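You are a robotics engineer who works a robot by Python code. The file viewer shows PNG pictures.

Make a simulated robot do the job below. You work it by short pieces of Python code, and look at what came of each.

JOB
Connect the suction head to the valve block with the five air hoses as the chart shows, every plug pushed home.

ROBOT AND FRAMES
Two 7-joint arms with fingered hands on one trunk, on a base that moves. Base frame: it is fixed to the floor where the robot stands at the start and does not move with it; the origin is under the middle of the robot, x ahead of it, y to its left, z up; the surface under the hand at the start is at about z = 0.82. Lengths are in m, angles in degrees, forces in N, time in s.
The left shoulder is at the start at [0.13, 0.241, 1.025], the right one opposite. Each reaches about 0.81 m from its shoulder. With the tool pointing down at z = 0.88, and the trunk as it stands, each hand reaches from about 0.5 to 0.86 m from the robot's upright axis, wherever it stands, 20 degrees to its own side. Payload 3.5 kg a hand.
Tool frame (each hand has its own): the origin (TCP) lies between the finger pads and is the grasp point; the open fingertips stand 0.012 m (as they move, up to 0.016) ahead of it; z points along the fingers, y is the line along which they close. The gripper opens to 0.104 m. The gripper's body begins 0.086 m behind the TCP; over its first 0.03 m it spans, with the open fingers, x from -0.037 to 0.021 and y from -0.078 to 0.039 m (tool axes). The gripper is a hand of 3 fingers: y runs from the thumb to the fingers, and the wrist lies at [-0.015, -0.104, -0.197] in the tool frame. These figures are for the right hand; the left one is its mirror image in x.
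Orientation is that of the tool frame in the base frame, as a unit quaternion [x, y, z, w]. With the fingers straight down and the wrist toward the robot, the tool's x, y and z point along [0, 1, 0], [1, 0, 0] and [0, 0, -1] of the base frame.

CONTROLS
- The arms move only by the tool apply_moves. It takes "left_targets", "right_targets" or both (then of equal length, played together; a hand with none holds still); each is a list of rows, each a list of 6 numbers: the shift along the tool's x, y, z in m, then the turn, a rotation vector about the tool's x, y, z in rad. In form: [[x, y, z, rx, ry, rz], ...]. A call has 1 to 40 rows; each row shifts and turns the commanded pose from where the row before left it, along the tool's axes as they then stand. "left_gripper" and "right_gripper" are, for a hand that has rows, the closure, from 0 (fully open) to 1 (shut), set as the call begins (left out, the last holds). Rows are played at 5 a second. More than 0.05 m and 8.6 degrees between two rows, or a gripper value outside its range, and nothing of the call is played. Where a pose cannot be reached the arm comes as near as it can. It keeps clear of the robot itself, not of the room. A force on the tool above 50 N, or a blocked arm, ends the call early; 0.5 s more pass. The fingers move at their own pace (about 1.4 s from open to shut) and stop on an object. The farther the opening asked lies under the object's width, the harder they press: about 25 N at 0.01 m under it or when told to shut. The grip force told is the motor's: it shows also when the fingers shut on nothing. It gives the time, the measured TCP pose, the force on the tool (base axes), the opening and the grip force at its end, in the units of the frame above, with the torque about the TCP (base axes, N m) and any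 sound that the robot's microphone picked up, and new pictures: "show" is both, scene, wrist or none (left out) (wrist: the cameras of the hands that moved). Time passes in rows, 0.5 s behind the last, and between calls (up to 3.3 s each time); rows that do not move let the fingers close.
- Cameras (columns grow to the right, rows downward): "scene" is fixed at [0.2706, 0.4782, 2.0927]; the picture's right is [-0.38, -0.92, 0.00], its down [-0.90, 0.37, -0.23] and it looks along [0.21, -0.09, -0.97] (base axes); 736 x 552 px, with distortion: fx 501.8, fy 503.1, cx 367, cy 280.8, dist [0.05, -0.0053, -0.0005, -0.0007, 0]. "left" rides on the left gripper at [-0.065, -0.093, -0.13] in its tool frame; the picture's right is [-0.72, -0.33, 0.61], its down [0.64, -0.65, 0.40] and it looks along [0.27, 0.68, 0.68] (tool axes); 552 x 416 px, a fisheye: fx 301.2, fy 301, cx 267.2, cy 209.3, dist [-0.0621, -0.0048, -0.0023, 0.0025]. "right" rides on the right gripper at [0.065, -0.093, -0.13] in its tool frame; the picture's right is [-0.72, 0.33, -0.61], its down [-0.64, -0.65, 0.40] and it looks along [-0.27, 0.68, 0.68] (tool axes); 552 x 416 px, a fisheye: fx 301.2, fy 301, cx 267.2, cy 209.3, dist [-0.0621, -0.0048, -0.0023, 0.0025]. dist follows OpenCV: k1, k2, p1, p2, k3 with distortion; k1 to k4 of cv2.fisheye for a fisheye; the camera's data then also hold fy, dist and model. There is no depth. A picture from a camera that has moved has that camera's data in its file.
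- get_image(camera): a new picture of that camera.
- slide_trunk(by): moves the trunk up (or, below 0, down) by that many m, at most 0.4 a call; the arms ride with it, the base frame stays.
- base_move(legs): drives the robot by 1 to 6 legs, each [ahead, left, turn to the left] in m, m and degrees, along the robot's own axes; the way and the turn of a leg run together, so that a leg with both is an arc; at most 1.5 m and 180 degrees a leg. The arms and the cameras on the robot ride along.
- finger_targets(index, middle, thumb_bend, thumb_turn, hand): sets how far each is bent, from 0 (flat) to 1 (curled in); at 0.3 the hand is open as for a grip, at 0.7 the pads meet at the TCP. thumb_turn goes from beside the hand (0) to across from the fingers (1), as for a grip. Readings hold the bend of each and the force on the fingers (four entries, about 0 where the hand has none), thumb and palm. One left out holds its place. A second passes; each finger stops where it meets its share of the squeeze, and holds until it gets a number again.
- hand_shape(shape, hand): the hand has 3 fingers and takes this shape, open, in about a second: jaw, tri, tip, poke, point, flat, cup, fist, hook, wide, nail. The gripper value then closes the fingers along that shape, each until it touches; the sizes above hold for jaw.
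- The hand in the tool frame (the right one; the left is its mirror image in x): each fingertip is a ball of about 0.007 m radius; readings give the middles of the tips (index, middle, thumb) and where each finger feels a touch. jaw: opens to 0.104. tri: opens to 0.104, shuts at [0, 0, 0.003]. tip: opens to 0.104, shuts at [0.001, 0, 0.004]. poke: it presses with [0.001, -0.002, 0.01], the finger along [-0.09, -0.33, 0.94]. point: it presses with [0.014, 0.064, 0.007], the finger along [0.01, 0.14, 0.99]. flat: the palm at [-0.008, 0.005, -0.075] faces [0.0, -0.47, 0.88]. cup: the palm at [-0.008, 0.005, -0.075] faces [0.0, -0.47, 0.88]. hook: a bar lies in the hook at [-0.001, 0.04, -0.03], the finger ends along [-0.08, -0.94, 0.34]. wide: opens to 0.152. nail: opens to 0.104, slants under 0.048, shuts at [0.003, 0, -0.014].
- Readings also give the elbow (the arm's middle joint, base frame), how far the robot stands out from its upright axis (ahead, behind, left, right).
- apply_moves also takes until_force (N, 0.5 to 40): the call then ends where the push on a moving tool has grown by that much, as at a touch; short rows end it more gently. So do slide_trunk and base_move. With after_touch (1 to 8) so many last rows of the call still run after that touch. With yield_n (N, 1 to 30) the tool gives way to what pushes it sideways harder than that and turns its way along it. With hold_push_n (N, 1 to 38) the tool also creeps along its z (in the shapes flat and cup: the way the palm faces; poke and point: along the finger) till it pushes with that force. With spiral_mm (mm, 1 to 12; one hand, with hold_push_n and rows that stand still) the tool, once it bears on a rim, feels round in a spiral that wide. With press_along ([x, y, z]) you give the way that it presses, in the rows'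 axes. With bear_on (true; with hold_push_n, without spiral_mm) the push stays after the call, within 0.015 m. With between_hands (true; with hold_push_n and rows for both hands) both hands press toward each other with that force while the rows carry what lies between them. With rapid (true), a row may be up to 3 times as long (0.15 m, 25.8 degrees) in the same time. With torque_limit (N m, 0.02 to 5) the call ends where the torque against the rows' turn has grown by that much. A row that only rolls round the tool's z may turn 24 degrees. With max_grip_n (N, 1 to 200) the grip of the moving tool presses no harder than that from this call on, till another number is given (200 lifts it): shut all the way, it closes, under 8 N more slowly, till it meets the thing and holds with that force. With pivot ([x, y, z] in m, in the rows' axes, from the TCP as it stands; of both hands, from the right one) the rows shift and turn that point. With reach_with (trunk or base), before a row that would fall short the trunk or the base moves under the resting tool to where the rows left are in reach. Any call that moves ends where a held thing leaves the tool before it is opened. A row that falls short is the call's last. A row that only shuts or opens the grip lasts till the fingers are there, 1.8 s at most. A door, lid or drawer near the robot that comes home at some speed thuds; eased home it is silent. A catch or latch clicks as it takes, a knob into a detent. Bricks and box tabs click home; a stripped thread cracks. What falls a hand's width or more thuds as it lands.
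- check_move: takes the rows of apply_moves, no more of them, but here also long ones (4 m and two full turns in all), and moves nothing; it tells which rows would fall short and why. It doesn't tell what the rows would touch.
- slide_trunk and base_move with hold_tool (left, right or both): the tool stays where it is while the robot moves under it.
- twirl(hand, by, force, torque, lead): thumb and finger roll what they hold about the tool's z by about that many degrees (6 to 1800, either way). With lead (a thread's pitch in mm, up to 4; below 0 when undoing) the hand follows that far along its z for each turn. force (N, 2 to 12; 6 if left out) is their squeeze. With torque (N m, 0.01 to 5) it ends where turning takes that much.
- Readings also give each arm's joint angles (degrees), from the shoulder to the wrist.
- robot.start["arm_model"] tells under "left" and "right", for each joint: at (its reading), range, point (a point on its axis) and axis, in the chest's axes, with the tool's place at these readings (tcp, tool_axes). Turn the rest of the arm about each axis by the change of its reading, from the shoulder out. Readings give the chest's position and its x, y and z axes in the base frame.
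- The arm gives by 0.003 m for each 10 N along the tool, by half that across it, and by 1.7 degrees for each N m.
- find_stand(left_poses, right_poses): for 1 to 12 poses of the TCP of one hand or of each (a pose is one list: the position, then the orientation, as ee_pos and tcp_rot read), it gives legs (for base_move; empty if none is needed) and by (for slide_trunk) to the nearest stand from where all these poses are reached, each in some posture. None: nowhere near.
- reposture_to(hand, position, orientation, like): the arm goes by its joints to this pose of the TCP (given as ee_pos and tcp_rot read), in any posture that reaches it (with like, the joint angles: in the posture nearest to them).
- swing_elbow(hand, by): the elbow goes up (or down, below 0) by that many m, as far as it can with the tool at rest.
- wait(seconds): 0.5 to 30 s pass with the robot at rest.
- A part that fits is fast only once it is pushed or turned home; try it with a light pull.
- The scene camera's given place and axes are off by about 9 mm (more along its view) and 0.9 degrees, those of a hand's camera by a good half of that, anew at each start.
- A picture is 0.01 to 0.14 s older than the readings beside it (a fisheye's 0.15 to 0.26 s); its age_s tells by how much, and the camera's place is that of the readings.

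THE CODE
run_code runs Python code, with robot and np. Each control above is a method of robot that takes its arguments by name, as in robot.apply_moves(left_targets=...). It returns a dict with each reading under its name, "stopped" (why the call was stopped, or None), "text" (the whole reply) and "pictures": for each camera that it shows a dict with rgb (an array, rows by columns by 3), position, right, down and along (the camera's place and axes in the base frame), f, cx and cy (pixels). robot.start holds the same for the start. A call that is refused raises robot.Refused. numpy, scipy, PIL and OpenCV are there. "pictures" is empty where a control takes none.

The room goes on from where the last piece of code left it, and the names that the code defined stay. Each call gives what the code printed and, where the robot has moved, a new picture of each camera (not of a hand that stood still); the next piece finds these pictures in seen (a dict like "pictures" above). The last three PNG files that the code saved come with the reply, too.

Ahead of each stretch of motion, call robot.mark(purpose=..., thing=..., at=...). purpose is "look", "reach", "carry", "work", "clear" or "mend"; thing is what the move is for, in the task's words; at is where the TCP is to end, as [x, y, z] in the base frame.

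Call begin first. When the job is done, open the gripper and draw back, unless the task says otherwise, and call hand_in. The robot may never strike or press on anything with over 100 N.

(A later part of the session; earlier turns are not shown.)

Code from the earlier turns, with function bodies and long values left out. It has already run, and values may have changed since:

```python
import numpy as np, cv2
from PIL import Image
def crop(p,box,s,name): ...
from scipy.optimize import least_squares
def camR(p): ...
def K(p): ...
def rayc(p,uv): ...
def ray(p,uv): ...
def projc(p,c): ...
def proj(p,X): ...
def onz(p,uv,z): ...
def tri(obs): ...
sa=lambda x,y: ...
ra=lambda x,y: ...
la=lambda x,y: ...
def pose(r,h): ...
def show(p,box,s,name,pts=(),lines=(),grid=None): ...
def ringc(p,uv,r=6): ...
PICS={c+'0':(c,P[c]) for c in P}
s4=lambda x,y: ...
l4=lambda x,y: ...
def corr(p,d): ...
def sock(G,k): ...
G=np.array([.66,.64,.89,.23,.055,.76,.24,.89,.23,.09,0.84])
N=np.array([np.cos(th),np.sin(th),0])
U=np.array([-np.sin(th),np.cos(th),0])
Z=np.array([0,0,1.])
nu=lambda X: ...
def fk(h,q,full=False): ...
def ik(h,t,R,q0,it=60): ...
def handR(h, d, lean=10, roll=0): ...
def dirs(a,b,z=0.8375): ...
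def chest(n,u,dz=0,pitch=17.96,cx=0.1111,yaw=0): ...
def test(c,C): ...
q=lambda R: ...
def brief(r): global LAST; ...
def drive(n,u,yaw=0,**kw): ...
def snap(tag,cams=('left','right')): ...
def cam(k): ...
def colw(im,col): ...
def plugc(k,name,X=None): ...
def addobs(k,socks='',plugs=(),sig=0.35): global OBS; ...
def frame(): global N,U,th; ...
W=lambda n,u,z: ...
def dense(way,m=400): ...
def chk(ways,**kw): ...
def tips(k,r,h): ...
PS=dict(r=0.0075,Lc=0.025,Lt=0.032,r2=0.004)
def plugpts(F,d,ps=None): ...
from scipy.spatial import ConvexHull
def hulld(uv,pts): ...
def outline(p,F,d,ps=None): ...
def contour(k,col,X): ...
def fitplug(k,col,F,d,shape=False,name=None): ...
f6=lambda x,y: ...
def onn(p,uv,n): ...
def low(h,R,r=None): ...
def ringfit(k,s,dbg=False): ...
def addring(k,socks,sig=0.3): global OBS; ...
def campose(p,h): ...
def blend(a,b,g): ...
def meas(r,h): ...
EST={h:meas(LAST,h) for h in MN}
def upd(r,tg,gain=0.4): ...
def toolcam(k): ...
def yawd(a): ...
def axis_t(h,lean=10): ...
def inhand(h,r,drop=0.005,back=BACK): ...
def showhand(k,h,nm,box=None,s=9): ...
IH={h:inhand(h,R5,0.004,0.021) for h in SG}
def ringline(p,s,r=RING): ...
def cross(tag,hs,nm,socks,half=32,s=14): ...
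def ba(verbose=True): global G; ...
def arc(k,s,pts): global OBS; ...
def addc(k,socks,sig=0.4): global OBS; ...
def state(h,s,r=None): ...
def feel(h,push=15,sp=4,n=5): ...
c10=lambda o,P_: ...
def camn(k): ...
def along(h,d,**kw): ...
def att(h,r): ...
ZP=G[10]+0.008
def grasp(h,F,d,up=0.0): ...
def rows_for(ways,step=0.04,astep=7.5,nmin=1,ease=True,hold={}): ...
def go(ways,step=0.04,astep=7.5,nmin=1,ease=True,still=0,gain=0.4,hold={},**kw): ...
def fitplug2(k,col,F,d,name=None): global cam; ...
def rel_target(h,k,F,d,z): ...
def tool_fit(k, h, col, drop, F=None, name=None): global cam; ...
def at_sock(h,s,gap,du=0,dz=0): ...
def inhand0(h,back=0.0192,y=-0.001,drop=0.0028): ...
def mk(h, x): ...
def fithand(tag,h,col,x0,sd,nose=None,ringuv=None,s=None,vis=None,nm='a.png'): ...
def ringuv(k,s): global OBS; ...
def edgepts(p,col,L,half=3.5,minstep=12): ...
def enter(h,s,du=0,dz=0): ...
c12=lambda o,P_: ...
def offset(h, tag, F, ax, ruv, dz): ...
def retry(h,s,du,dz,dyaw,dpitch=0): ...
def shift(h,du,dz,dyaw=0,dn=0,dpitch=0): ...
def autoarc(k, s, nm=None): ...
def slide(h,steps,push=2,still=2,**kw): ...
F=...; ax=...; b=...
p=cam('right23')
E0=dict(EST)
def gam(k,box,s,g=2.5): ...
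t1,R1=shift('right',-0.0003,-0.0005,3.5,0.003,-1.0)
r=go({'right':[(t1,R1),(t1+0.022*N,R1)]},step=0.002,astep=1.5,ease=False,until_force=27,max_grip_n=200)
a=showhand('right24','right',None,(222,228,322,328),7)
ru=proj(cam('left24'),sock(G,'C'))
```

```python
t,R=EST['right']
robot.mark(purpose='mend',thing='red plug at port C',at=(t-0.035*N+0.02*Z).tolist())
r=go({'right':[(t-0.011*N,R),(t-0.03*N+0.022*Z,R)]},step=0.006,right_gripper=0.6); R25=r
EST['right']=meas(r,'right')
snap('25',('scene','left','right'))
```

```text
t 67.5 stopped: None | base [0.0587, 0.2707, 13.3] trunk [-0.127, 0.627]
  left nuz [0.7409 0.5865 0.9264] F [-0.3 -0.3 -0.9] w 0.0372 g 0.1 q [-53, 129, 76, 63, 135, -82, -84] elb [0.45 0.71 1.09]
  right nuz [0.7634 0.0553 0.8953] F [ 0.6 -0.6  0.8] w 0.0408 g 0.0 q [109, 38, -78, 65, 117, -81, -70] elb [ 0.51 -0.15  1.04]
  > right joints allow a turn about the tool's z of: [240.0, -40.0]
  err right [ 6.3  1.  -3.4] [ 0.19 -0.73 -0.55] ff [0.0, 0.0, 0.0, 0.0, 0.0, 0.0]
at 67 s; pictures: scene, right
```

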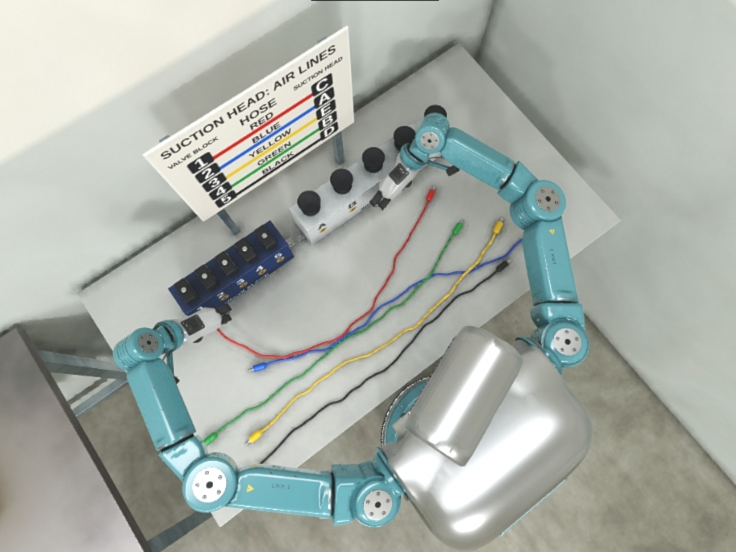

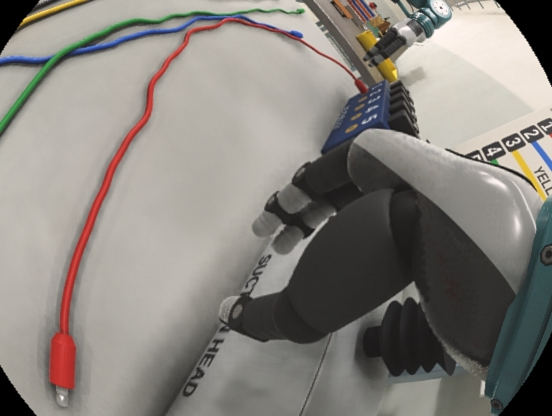

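```python
sc=cam('scene25'); X=onz(sc,(431,195),ZP); d=onz(sc,(434,188),ZP)-onz(sc,(427,202),ZP); d/=np.linalg.norm(d)
F,d=fitplug('scene25','red',X+0.015*d,d); F,d=fitplug('right25','red',F,d)
LEAN=10; BACK=0.016
tg=grasp('right',F,d,0.025)
robot.mark(purpose='mend',thing='fallen red plug',at=tg[0].tolist())
r=brief(robot.hand_shape(shape='tip',hand='right')); print(r['right_fingertips'],r['right_bend'])
t,R=EST['right']
r=go({'right':[(t+W(-0.022,-0.015,0.0),R),tg]},step=0.02,right_gripper=0.64); R26=r
print(r['right_fingertips'],r['right_bend'])
snap('26',('right',)); F,d=fitplug('right26','red',F,d,False,'a.png')
```

```text
scene25 red front [ 0.731  -0.0648  0.8294] yaw -60.6 rms 0.32 64 
right25 red front [ 0.7311 -0.0657  0.8294] yaw -60.9 rms 0.43 252 
t 68.4 stopped: None | base [0.0587, 0.2707, 13.3] trunk [-0.127, 0.627]
  left nuz [0.7408 0.5864 0.9264] F [-1.2  1.   0.4] w 0.0372 g 0.0 q [-53, 129, 76, 63, 135, -82, -84] elb [0.45 0.71 1.09]
  right nuz [0.7634 0.0552 0.8954] F [-1.  -0.5 -0.1] w 0.0916 g 0.2 q [109, 38, -78, 65, 117, -81, -70] elb [ 0.51 -0.15  1.04]
[[0.0004, 0.0573, 0.0017], [-0.0085, -0.0044, -0.0423], [0.0007, -0.0588, 0.0023]] [0.32, 0.9, 0.34, 0.98]
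t 71.6 stopped: None | base [0.0587, 0.2707, 13.3] trunk [-0.127, 0.627]
  left nuz [0.7408 0.5864 0.9264] F [-0.7  1.3 -0.4] w 0.0372 g 0.1 q [-53, 128, 76, 63, 135, -82, -84] elb [0.45 0.71 1.08]
  right nuz [ 0.7232 -0.0525  0.8595] F [0.5 0.7 1. ] w 0.0364 g 0.0 q [112, 67, -89, 108, 75, -60, 14] elb [ 0.4  -0.25  1.04]
  > right joints allow a turn about the tool's z of: [170.0, -170.0]
  err right [-0.5 -1.3  1.1] [ 0.11 -0.06 -0.05] ff [0.1, 0.0, 0.0, 0.0, 0.1, 0.0]
[[0.0009, 0.0258, 0.0039], [-0.0087, -0.0044, -0.0478], [0.0001, -0.0272, 0.0026]] [0.55, 0.93, 0.55, 1.0]
right26 red front [ 0.7297 -0.0652  0.8294] yaw -61.3 rms 0.48 211
at 72 s; pictures: scene, right, a.png
```

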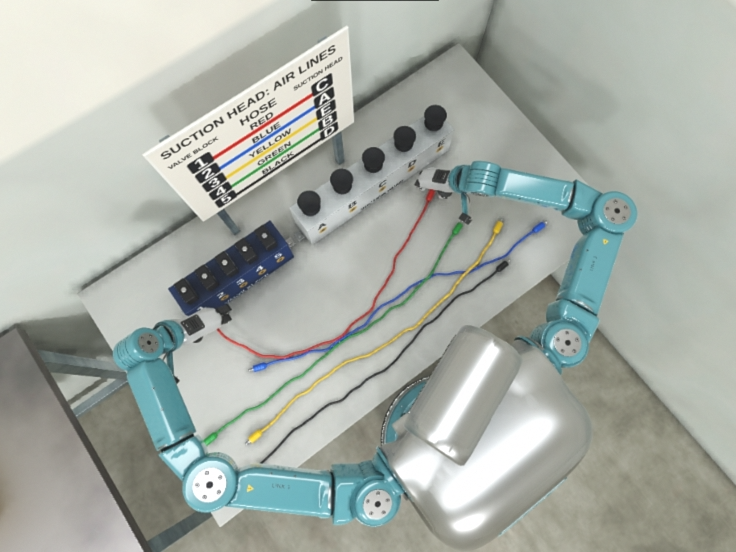

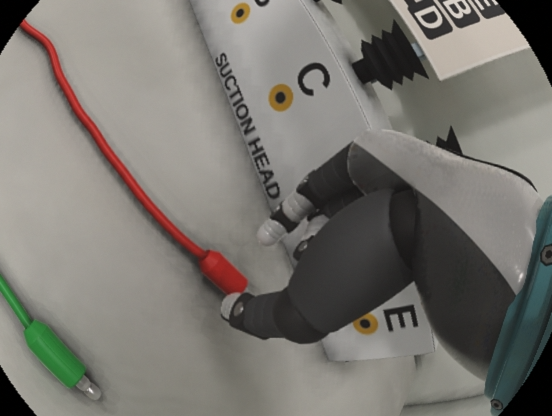

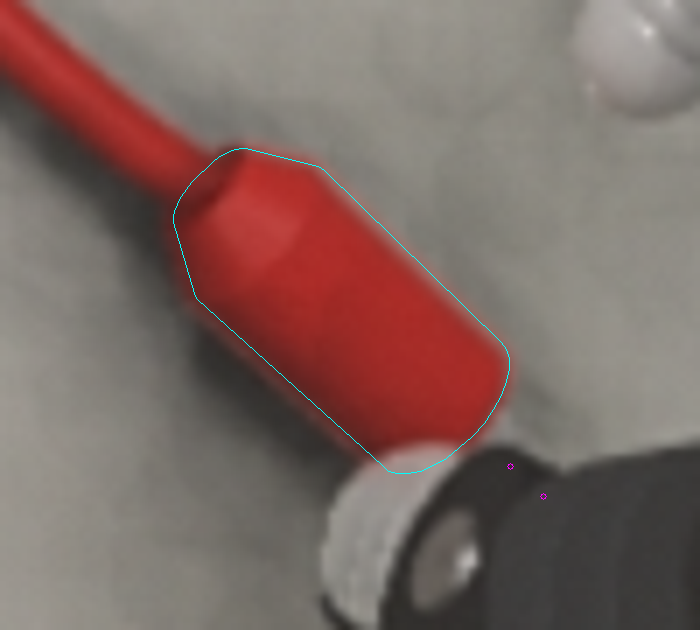

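```python
BACK=0.0172
tg=rel_target('right','right26',F,d,0.8318)
robot.mark(purpose='mend',thing='fallen red plug',at=tg[0].tolist())
r=go({'right':[(tg[0]+0.008*Z,tg[1]),tg]},step=0.007,until_force=3); R27=r
snap('27',('right',)); x,a=tool_fit('right27','right','red',0.003,name='a.png'); print(r['right_fingertips'],r['right_touch'])
```

```text
t 73.3 stopped: None | base [0.0587, 0.2707, 13.3] trunk [-0.127, 0.627]
  left nuz [0.7408 0.5865 0.9264] F [ 0.4 -0.3 -0.4] w 0.0372 g 0.1 q [-53, 128, 76, 63, 135, -82, -84] elb [0.45 0.71 1.08]
  right nuz [ 0.7221 -0.0495  0.8334] F [0.3 0.4 0.5] w 0.0364 g 0.2 q [109, 67, -90, 110, 71, -57, 17] elb [ 0.4  -0.25  1.03]
  > right joints allow a turn about the tool's z of: [160.0, -170.0]
  err right [ 0.1 -0.2  0.6] [ 0.05 -0.14  0.01] ff [0.9, 0.0, 0.0, 0.0, 0.0, 0.0]
right27 back 17.5 side 0.6 yaw -1.8 0.45 219
[[0.0009, 0.0258, 0.0039], [-0.0087, -0.0044, -0.0478], [0.0001, -0.0272, 0.0026]] [[0.0039, 0.0284, 0.0123], None, None]
at 73 s; pictures: scene, right, a.png
```

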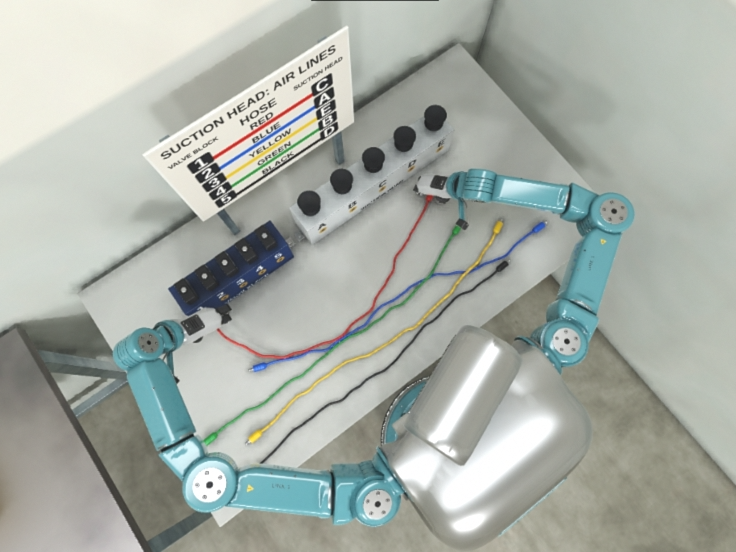

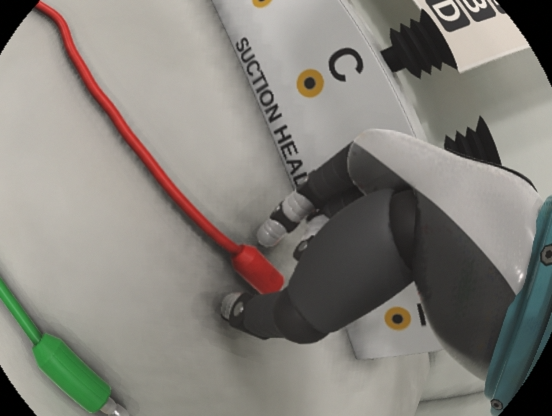

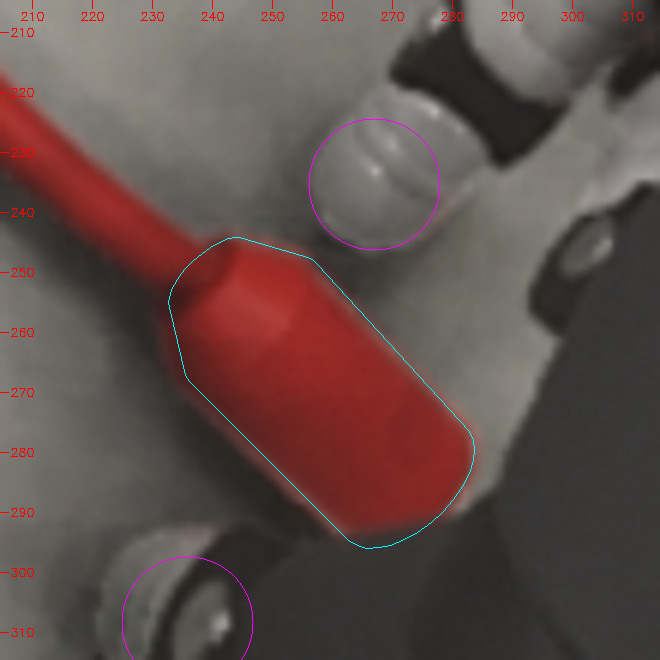

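```python
t,R=EST['right']
r=go({'right':[(t-0.0015*Z,R)]},nmin=1,still=1,right_gripper=1,gain=0.1); R28=r
print(r['right_fingertips'],r['right_touch'])
snap('28',('right',))
F,ax,b=fithand('28','right','red',[0.0175,-0.001,0.0025,0,0],[.003,.001,.0007,.12,.01],vis=lambda c:c[:,1]<274,nm='a.png')
```

```text
t 74.2 stopped: None | base [0.0587, 0.2707, 13.3] trunk [-0.127, 0.627]
  left nuz [0.7407 0.5865 0.9264] F [ 0.3  0.4 -0.6] w 0.0372 g 0.1 q [-53, 128, 76, 63, 135, -82, -84] elb [0.45 0.71 1.08]
  right nuz [ 0.722  -0.0493  0.833 ] F [-1.4 -0.8  2.7] w 0.0225 g 0.0 q [109, 66, -90, 109, 71, -57, 17] elb [ 0.39 -0.25  1.03]
  > right joints allow a turn about the tool's z of: [160.0, -170.0]
  err right [-0.1 -0.   1.5] [-0.    0.03 -0.01] ff [0.0, 0.0, 0.1, 0.0, 2.7, 0.0]
[[-0.0004, 0.0175, 0.004], [-0.0087, -0.0044, -0.0478], [0.0001, -0.0202, 0.0037]] [None, None, [0.0027, -0.0229, 0.0116]]
right28 back 15.8 y -0.2 drop 1.0 yaw 0.9 pitch 0.0 n 75 res 0.17 [-0.6  0.8 -2.1  0.1  0.1] tip [-29.1   0.3   6.2]
at 74 s; pictures: scene, right, a.png
```

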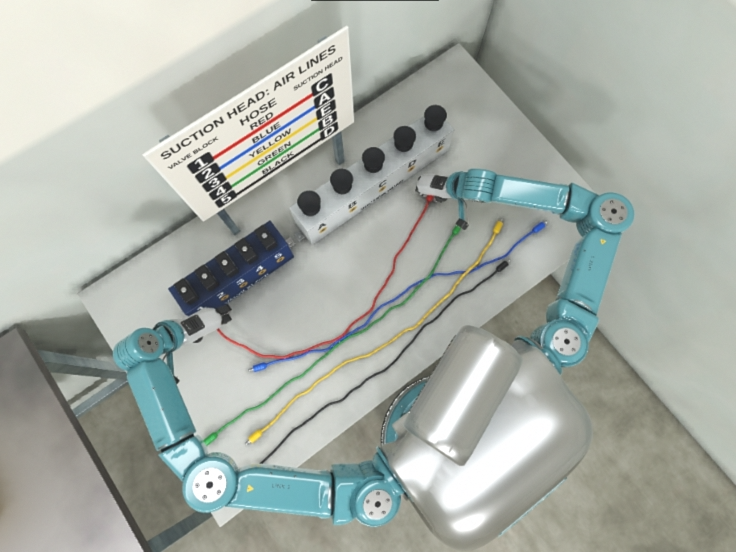

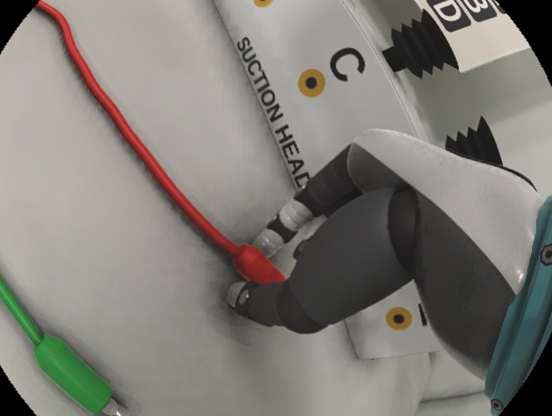

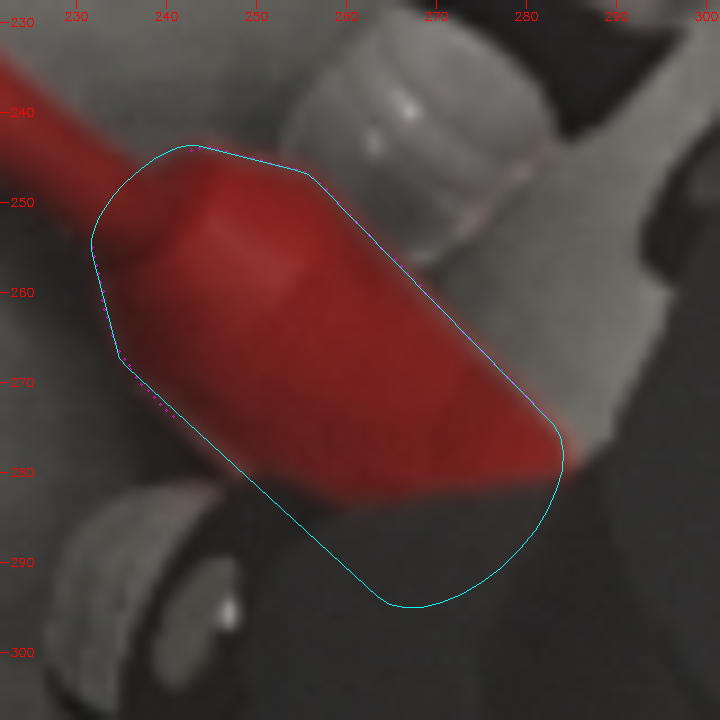

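```python
r=brief(robot.apply_moves(right_targets=[[0.]*6],right_gripper=1)); R29=r
print(r['right_fingertips'],r['right_touch'],r['right_finger forces'])
snap('29',('right',))
F,ax,b=fithand('29','right','red',[0.0165,-0.001,0.0025,0,0],[.003,.001,.0007,.12,.01],vis=lambda c:c[:,1]<273,nm='a.png')
```

```text
t 75.2 stopped: None | base [0.0587, 0.2708, 13.3] trunk [-0.127, 0.627]
  left nuz [0.7407 0.5866 0.9264] F [0.  0.2 0.6] w 0.0372 g 0.0 q [-53, 128, 76, 63, 135, -82, -84] elb [0.45 0.71 1.08]
  right nuz [ 0.7224 -0.049   0.8331] F [-0.1  0.9  1.8] w 0.011 g 25.1 q [109, 66, -90, 109, 71, -57, 17] elb [ 0.4  -0.25  1.02]
  > right joints allow a turn about the tool's z of: [160.0, -170.0]
[[0.0011, 0.0122, 0.0036], [-0.0093, -0.003, -0.0516], [-0.0004, -0.0136, 0.0032]] [[0.0009, 0.0082, 0.0048], None, [-0.0005, -0.0092, 0.0032]] [24.7, 0.1, 0.0, 0.0, 23.7, 0.1]
right29 back 15.3 y -0.9 drop 2.0 yaw 4.5 pitch 0.0 n 67 res 0.22 [-0.4  0.1 -0.7  0.7  0.1] tip [-28.4   1.4   7.1]
at 75 s; pictures: scene, right, a.png
```

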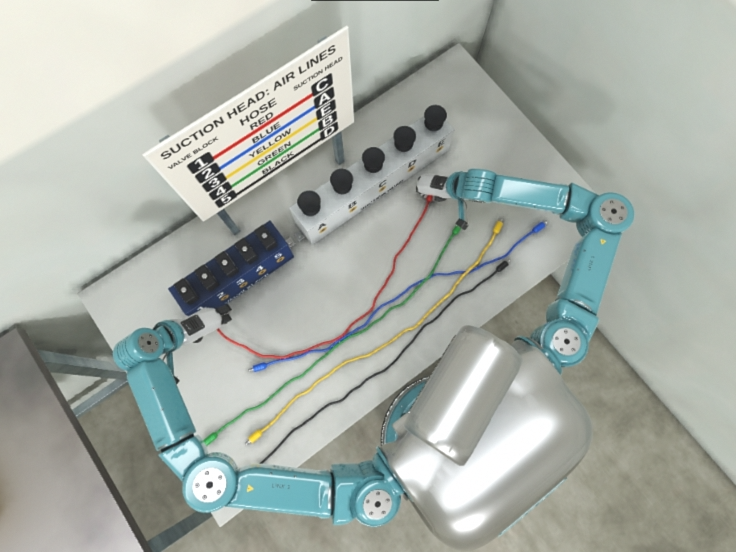

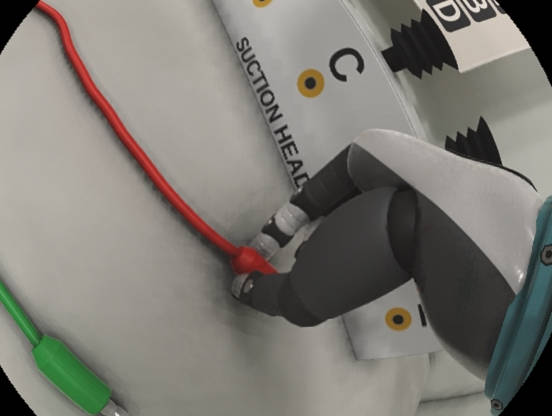

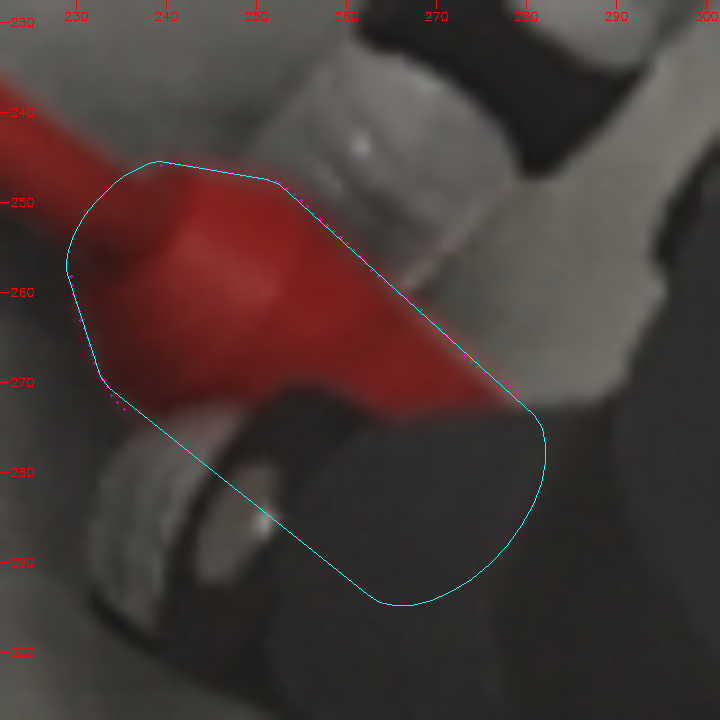

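```python
def shapefit(k,h,col,drop,lean,ymax):
    p=toolcam(k); global LEAN; L0=LEAN; LEAN=lean
    x=np.array([0.017,0.001,0,PS['r'],PS['Lc'],PS['Lt'],PS['r2']])
    def un(x): return (*mk(h,[x[0],x[1],drop,x[2],0]),dict(r=x[3],Lc=x[4],Lt=x[5],r2=x[6]))
    for half in(5,3,2):
        F,a,ps=un(x); c=edgepts(p,col,outline(p,F,a,ps),half); c=c[c[:,1]<ymax]; c=c[np.linalg.norm(c-proj(p,F-a*(ps['Lt']+0.003)),axis=1)>8.5]
        s=least_squares(lambda x:np.r_[hulld(proj(p,plugpts(*un(x))),c)/.4,(x[5]-0.031)/0.001],x,x_scale=[.001,.001,.05,.001,.001,.001,.001],loss='soft_l1'); x=s.x
    print(k,(x*1000).round(2),(s.fun*.4).std().round(2),len(c)); LEAN=L0
    F,a,ps=un(x); return x
shapefit('right27','right','red',0.0033,10,287); shapefit('right15','right','red',0.0027,4,286); shapefit('right14','right','red',0.0045,4,287); shapefit('right4','right','red',0.0045,10,289)
```

```text
right27 [17.71  0.68  4.08  8.23 25.82 31.23  5.19] 0.14 105
right15 [19.44  1.77 23.67  8.31 25.1  31.09  4.91] 0.13 103
right14 [17.09  0.04 21.7   8.18 25.19 31.08  4.82] 0.1 107
right4 [20.01  0.76  0.09  8.26 25.92 32.09  5.  ] 0.1 106
at 75 s; pictures: none, as the robot has not moved
```

```python
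PS.update(r=0.00825,Lc=0.0254,Lt=0.0312,r2=0.005)
F,ax,b=fithand('29','right','red',[0.017,-0.001,0.003,0,0],[.003,.001,.0005,.12,.005],vis=lambda c:c[:,1]<272,nm=None)
IH['right']=(F,ax)
t,R=EST['right']
ways={'right':[(t+W(-0.003,0.002,0.02),R),(W(0.735,0.02,0.885),handR('right',yawd(-14),LEAN)),at_sock('right','C',0.021)]}
robot.mark(purpose='carry',thing='red plug to suction head port C',at=ways['right'][-1][0].tolist())
r=go(ways,step=0.02,max_grip_n=15); R30=r
snap('30'); print(r['right_fingertips'],r['right_touch'])
F,ax,b=fithand('30','right','red',[0.017,-0.001,0.003,0.05,0],[.003,.001,.0005,.12,.005],vis=lambda c:c[:,1]<272,nm=None)
p=cam('right30'); a=show(p,(255,280,315,340),12,None,[],[ringline(p,'C')],grid=5)
Image.fromarray(np.hstack([b,a])).save('a.png')
IH['right']=(F,ax); cross('30',['right'],'b.png',dict(right='C'),16,21)
```

```text
right29 back 17.0 y -0.4 drop 3.0 yaw 3.6 pitch -0.0 n 64 res 0.2 [ 0.   0.6 -0.   0.5 -0. ] tip [-30.    1.6   8.3]
t 78.0 stopped: None | base [0.0587, 0.2707, 13.3] trunk [-0.127, 0.627]
  left nuz [0.7409 0.5865 0.9263] F [-0.1  0.5 -0.5] w 0.0372 g 0.0 q [-53, 129, 76, 63, 135, -82, -84] elb [0.45 0.71 1.09]
  right nuz [0.764  0.0502 0.8726] F [-0.3 -0.  -1.2] w 0.011 g 14.8 q [108, 43, -81, 75, 114, -70, -61] elb [ 0.49 -0.17  1.03]
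  > right joints allow a turn about the tool's z of: [230.0, -70.0]
  err right [ 0.2 -0.3  0.3] [-0.13  0.16  0.19] ff [14.1, 0.0, 0.0, 0.0, 14.4, 0.0]
[[0.0011, 0.0122, 0.0036], [-0.0092, -0.0023, -0.0593], [0.0023, -0.0141, 0.0033]] [[0.0015, 0.008, 0.0039], None, [0.0018, -0.0086, 0.0035]]
right30 back 16.0 y -1.0 drop 3.1 yaw -3.2 pitch 0.0 n 64 res 0.17 [-0.3 -0.   0.1 -0.9  0. ] tip [-29.   -2.7   8.2]
at 79 s; pictures: scene, right, a.png, b.png
```

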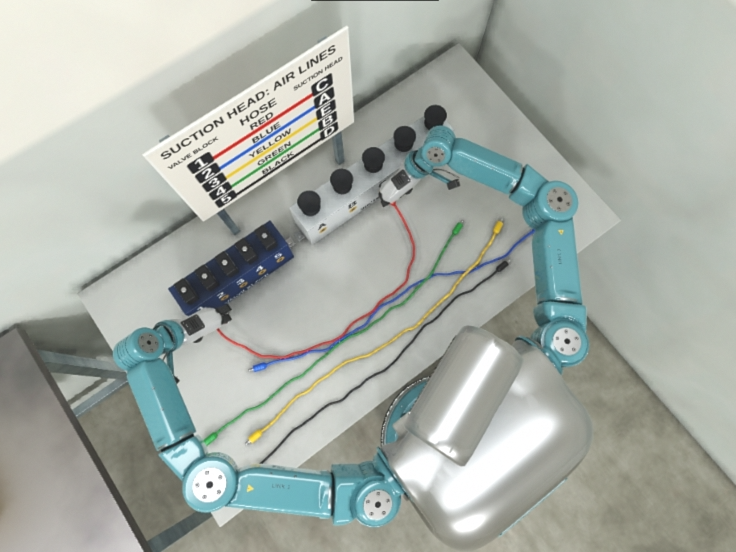

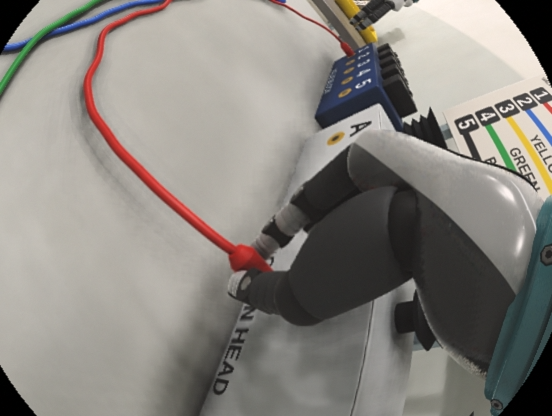

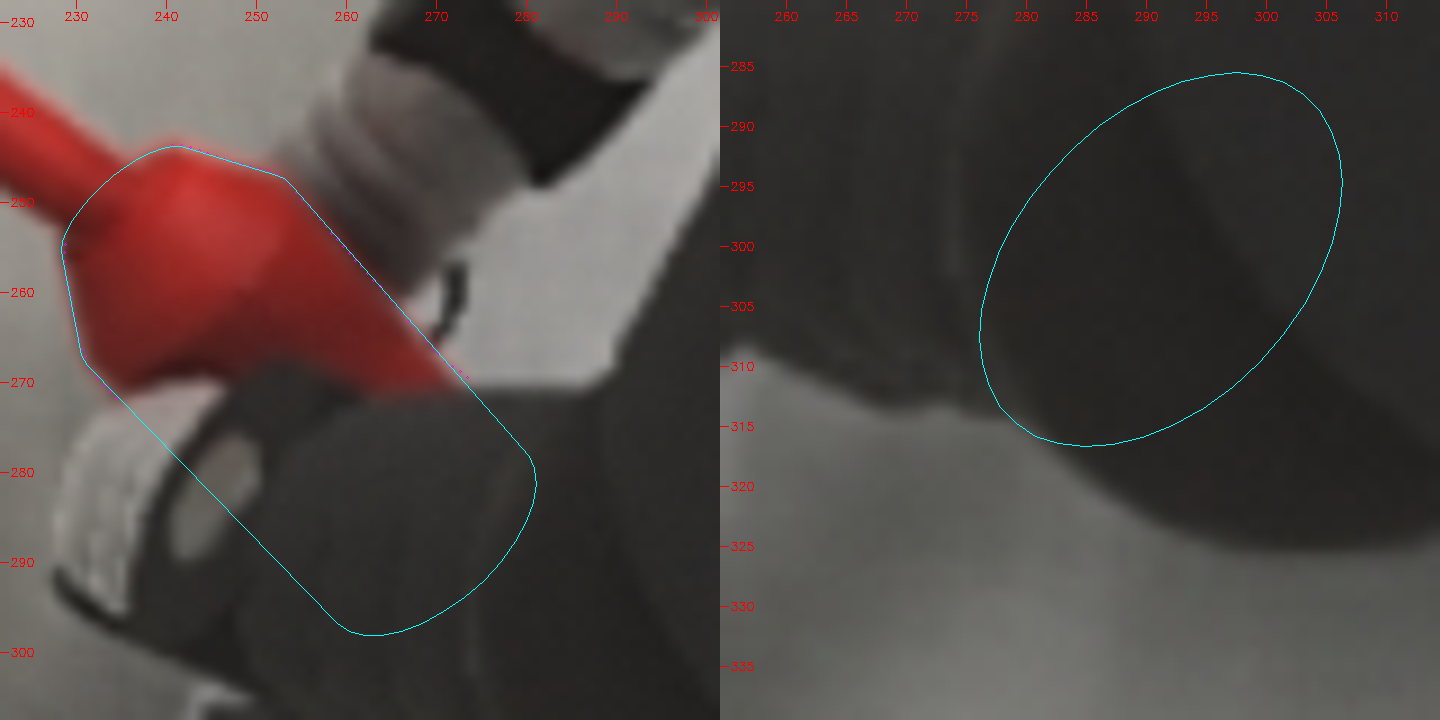

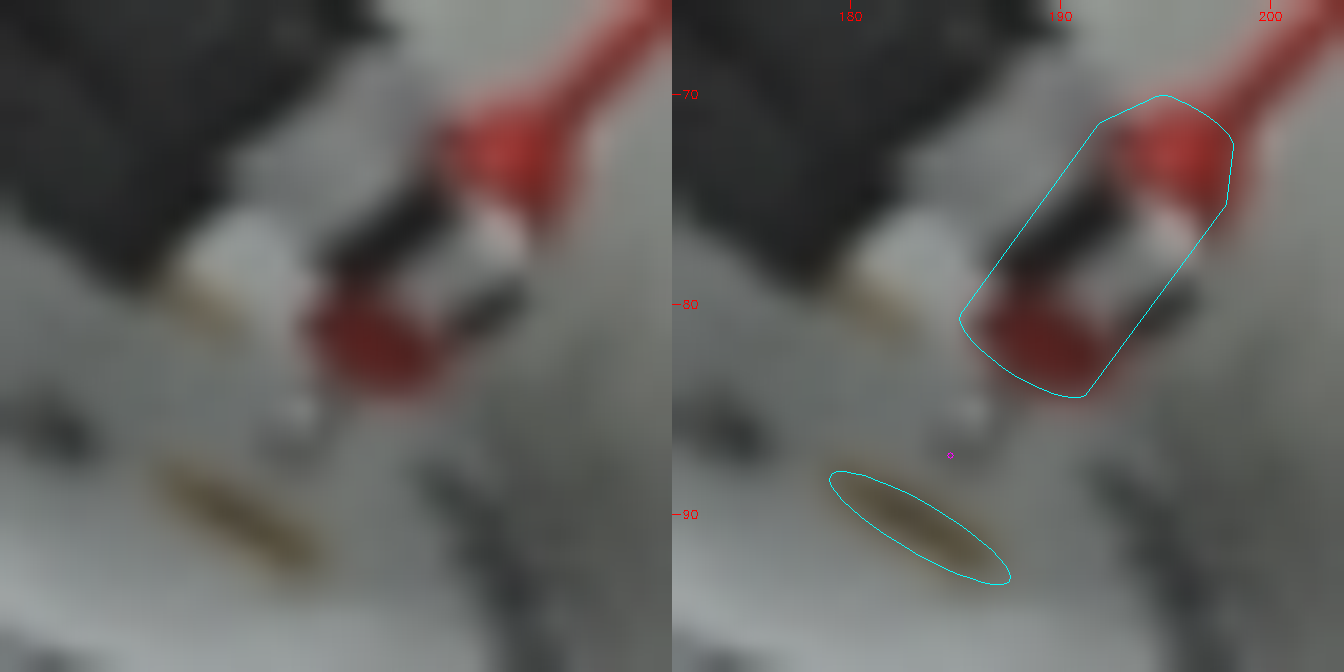

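```python
def joint(tag,h,col,s,x0,ymax,nm='a.png',usearc=True):
    k=h+tag; o='left' if h=='right' else 'right'; p=toolcam(k); q=cam(o+tag); t,R=EST[h]; x=np.array(x0,float); x0=x.copy(); sd=np.array([.003,.001,.0007,.12,.06])
    off=ringuv(o+tag,s)-proj(q,sock(G,s)); S_=sock(G,s); pr=lambda F,a:proj(q,plugpts(t+R@F,R@a))+off
    dt=np.zeros(3); ruv=autoarc(k,s) if usearc else None
    x=np.r_[x,0,0,0]; x0=np.r_[x0,0,0,0]; sd=np.r_[sd,.0008,.0008,.0008]
    pr=lambda F,a,dt:proj(q,plugpts(t+dt+R@F,R@a))+off
    for half in(5,3,2):
        F,a=mk(h,x); c=edgepts(p,col,outline(p,F,a),half); c=c[c[:,1]<ymax]; c=c[np.linalg.norm(c-proj(p,F-a*(PS['Lt']+0.003)),axis=1)>8.5]
        uv=pr(F,a,x[5:]); v=ConvexHull(uv).vertices; L=uv[np.r_[v,v[0]]]; c2=edgepts(q,col,L,1.5,minstep=16) if col[:3]!='blk' else np.zeros((0,2))
        if len(c2):
            e0,e1=proj(q,t+R@(F-a*0.002))+off,proj(q,t+R@(F-a*0.029))+off; ax=(e1-e0); ll=np.linalg.norm(ax); ax/=ll; al=(c2-e0)@ax/ll; pe=np.abs((c2-e0)@[ax[1],-ax[0]])
            c2=c2[(al>0)&(al<1)&(pe>0.55*ll*0.008/0.027)]
        def f(x):
            F,a=mk(h,x); r=[hulld(proj(p,plugpts(F,a)),c)/0.7,(x-x0)/sd]
            if len(c2): r.append(hulld(pr(F,a,x[5:]),c2)/0.6)
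            if ruv is not None: r.append((proj(p,(S_-t-x[5:])@R)-ruv)/0.6)
            return np.concatenate(r)
        sol=least_squares(f,x,x_scale=sd,loss='soft_l1',f_scale=1.0); x=sol.x
    F,a=mk(h,x); EST[h]=(t+x[5:],R); IH[h]=(F,a); t=t+x[5:]; A=R@a
    print(k,'back %.1f y %.1f drop %.1f yaw %.1f pitch %.1f'%(*(x[:3]*1e3),*np.degrees(x[3:5])),'dt',(nu(x[5:])*1e3).round(1),'n',len(c),len(c2))
    print('   nose-hole',(nu(t+R@(F+0.015*a)-S_)*1e3).round(1),'world yaw %.1f, nose up %.1f'%(np.degrees(A@U),np.degrees(A[2])))
    b=(222,228,302,308) if h=='right' else (230,215,310,295); uv=pr(F,a,0); v=ConvexHull(uv).vertices; m=uv.mean(0).astype(int)
    uv=proj(q,plugpts(t+R@F,R@a))+off; v=ConvexHull(uv).vertices; hh=20
    im=np.hstack([show(p,b,9,None,[(*u,0.15) for u in c],[outline(p,F,a)],grid=10),show(q,(m[0]-hh,m[1]-hh+4,m[0]+hh,m[1]+hh+4),18,None,[(*u,0.1) for u in c2]+[proj(q,t+R@(F+0.015*a))+off],[uv[np.r_[v,v[0]]],ringline(q,s)+off],grid=5)])
    if nm: Image.fromarray(im).save(nm)
    return x[:5]
E0=dict(EST)
xr=joint('30','right','red','C',[0.017,-0.001,0.003,0,0],270)
```

```text
left30 C [-0.4 -0.4]
no arc
right30 back 16.3 y -0.3 drop 3.9 yaw -1.9 pitch 1.3 dt [ 0.1  0.2 -1.5] n 62 14
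   nose-hole [-6.7 -2.8 -3. ] world yaw -5.4, nose up -1.4
at 79 s; pictures: a.png
```

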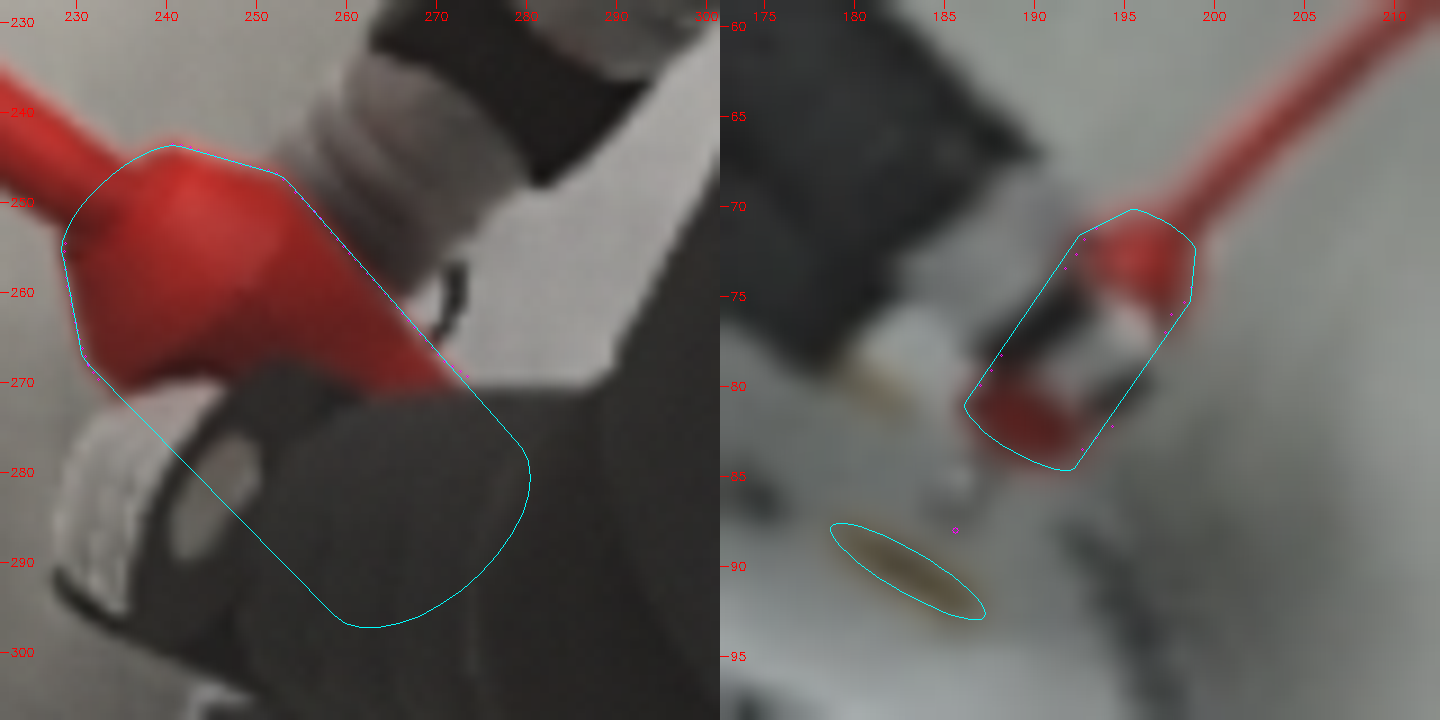

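```python
def joint(tag,h,col,s,x0,ymax,nose=None,nm='a.png',usearc=True,commit=True):
    k=h+tag; o='left' if h=='right' else 'right'; p=toolcam(k); q=cam(o+tag); t,R=EST[h]; x=np.array(x0,float); x0=x.copy(); sd=np.array([.003,.001,.0006,.12,.04])
    off=ringuv(o+tag,s)-proj(q,sock(G,s)) if nose is not None else np.zeros(2); S_=sock(G,s)
    ruv=autoarc(k,s) if usearc else None
    x=np.r_[x,0,0,0]; x0=np.r_[x0,0,0,0]; sd=np.r_[sd,.0008,.0008,.0008]
    for half in(5,3,2):
        F,a=mk(h,x); c=edgepts(p,col,outline(p,F,a),half); c=c[c[:,1]<ymax]; c=c[np.linalg.norm(c-proj(p,F-a*(PS['Lt']+0.003)),axis=1)>8.5]
        def f(x):
            F,a=mk(h,x); r=[hulld(proj(p,plugpts(F,a)),c)/0.7,(x-x0)/sd]
            if nose is not None:
                e0,e1=proj(q,t+x[5:]+R@F)+off,proj(q,t+x[5:]+R@(F+0.015*a))+off; ax=(e1-e0)/np.linalg.norm(e1-e0)
                r.append((np.array(nose).reshape(-1,2)-e0)@[ax[1],-ax[0]]/(0.7*0.66/np.linalg.norm(q['position']-S_)*0.5))
            if ruv is not None: r.append((proj(p,(S_-t-x[5:])@R)-ruv)/0.6)
            return np.concatenate(r)
        sol=least_squares(f,x,x_scale=sd,loss='soft_l1',f_scale=1.0); x=sol.x
    F,a=mk(h,x); t=t+x[5:]; A=R@a
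    if commit: EST[h]=(t,R); IH[h]=(F,a)
    print(k,'back %.1f y %.1f drop %.1f yaw %.1f pitch %.1f'%(*(x[:3]*1e3),*np.degrees(x[3:5])),'dt',(nu(x[5:])*1e3).round(1),'n',len(c),'res',(sol.fun[:len(c)]*.7).std().round(2))
    print('   nose-hole',(nu(t+R@(F+0.015*a)-S_)*1e3).round(1),'world yaw %.1f, nose up %.1f'%(np.degrees(A@U),np.degrees(A[2])))
    b=(222,228,302,308) if h=='right' else (230,215,310,295)
    uv=proj(q,plugpts(t+R@F,R@a))+off; v=ConvexHull(uv).vertices; m=uv.mean(0).astype(int); hh=20
    im=np.hstack([show(p,b,9,None,[(*u,0.15) for u in c],[outline(p,F,a)],grid=10),show(q,(m[0]-hh,m[1]-hh+4,m[0]+hh,m[1]+hh+4),18,None,[proj(q,t+R@(F+0.015*a))+off],[uv[np.r_[v,v[0]]],ringline(q,s)+off],grid=5)])
    if nm: Image.fromarray(im).save(nm)
    return x[:5]
EST.update(E0)
xr=joint('30','right','red','C',[0.017,-0.001,0.003,0,0],270,nose=[(185.4,86.7),(189.5,81.5),(195.6,73.2)])
```

```text
left30 C [-0.4 -0.4]
no arc
right30 back 16.3 y -0.6 drop 3.5 yaw -3.4 pitch -0.4 dt [ 0.   0.2 -1.1] n 62 res 0.16
   nose-hole [-6.9 -3.9 -1.3] world yaw -6.9, nose up 0.3
at 79 s; pictures: a.png
```

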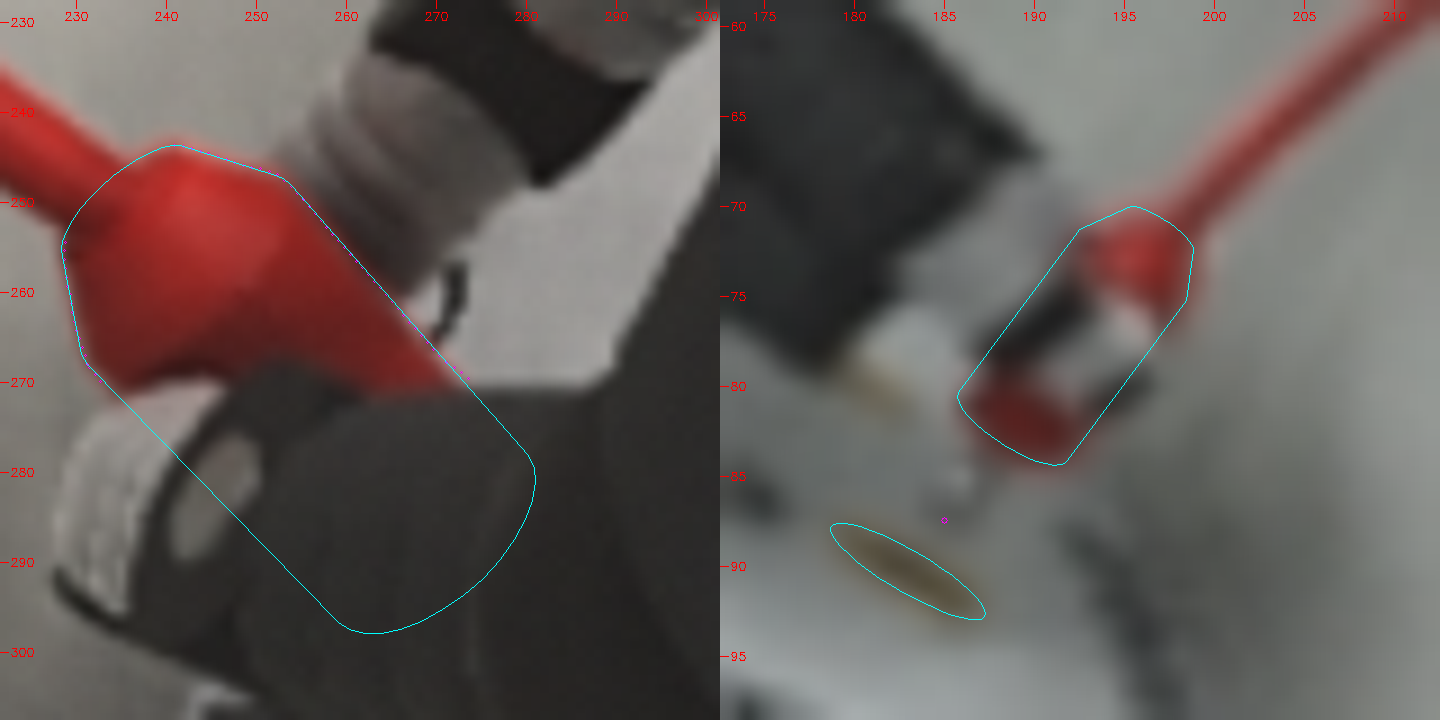

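```python
robot.mark(purpose='carry',thing='red plug to suction head port C',at=at_sock('right','C',0.0172)[0].tolist())
r=go({'right':[at_sock('right','C',0.0172,0.0007)]},step=0.004,astep=3.5,gain=0.25); R31=r
snap('31'); print(r['right_fingertips'],r['right_touch'])
xr=joint('31','right','red','C',xr,270,commit=False)
autoarc('right31','C','b.png')
```

```text
t 79.6 stopped: None | base [0.0587, 0.2707, 13.3] trunk [-0.127, 0.627]
  left nuz [0.7408 0.5864 0.9264] F [-0.4 -0.2 -0.1] w 0.0372 g 0.0 q [-53, 129, 76, 63, 135, -82, -84] elb [0.45 0.71 1.09]
  right nuz [0.7666 0.051  0.8738] F [-0.1 -0.7 -1. ] w 0.0098 g 6.6 q [107, 40, -80, 69, 116, -76, -70] elb [ 0.5  -0.16  1.03]
  > right joints allow a turn about the tool's z of: [240.0, -50.0]
  err right [-1.4 -0.5 -0.2] [-0.13 -0.27  0.21] ff [6.0, 0.0, 0.0, 0.1, 6.4, 0.0]
[[0.0007, 0.0116, 0.0038], [-0.0092, -0.0023, -0.0593], [0.0, -0.0148, 0.0025]] [[0.0003, 0.0082, 0.0055], None, [0.0003, -0.009, 0.0034]]
right31 C ring shift [-0.77  0.59] 21
right31 back 16.7 y -1.0 drop 3.7 yaw 0.6 pitch -0.7 dt [-0.2 -0.1 -0.4] n 58 res 0.14
   nose-hole [-2.4  2.3 -0.4] world yaw 4.0, nose up 0.4
right31 C ring shift [-0.77  0.59] 21
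at 80 s; pictures: scene, right, a.png, b.png
```

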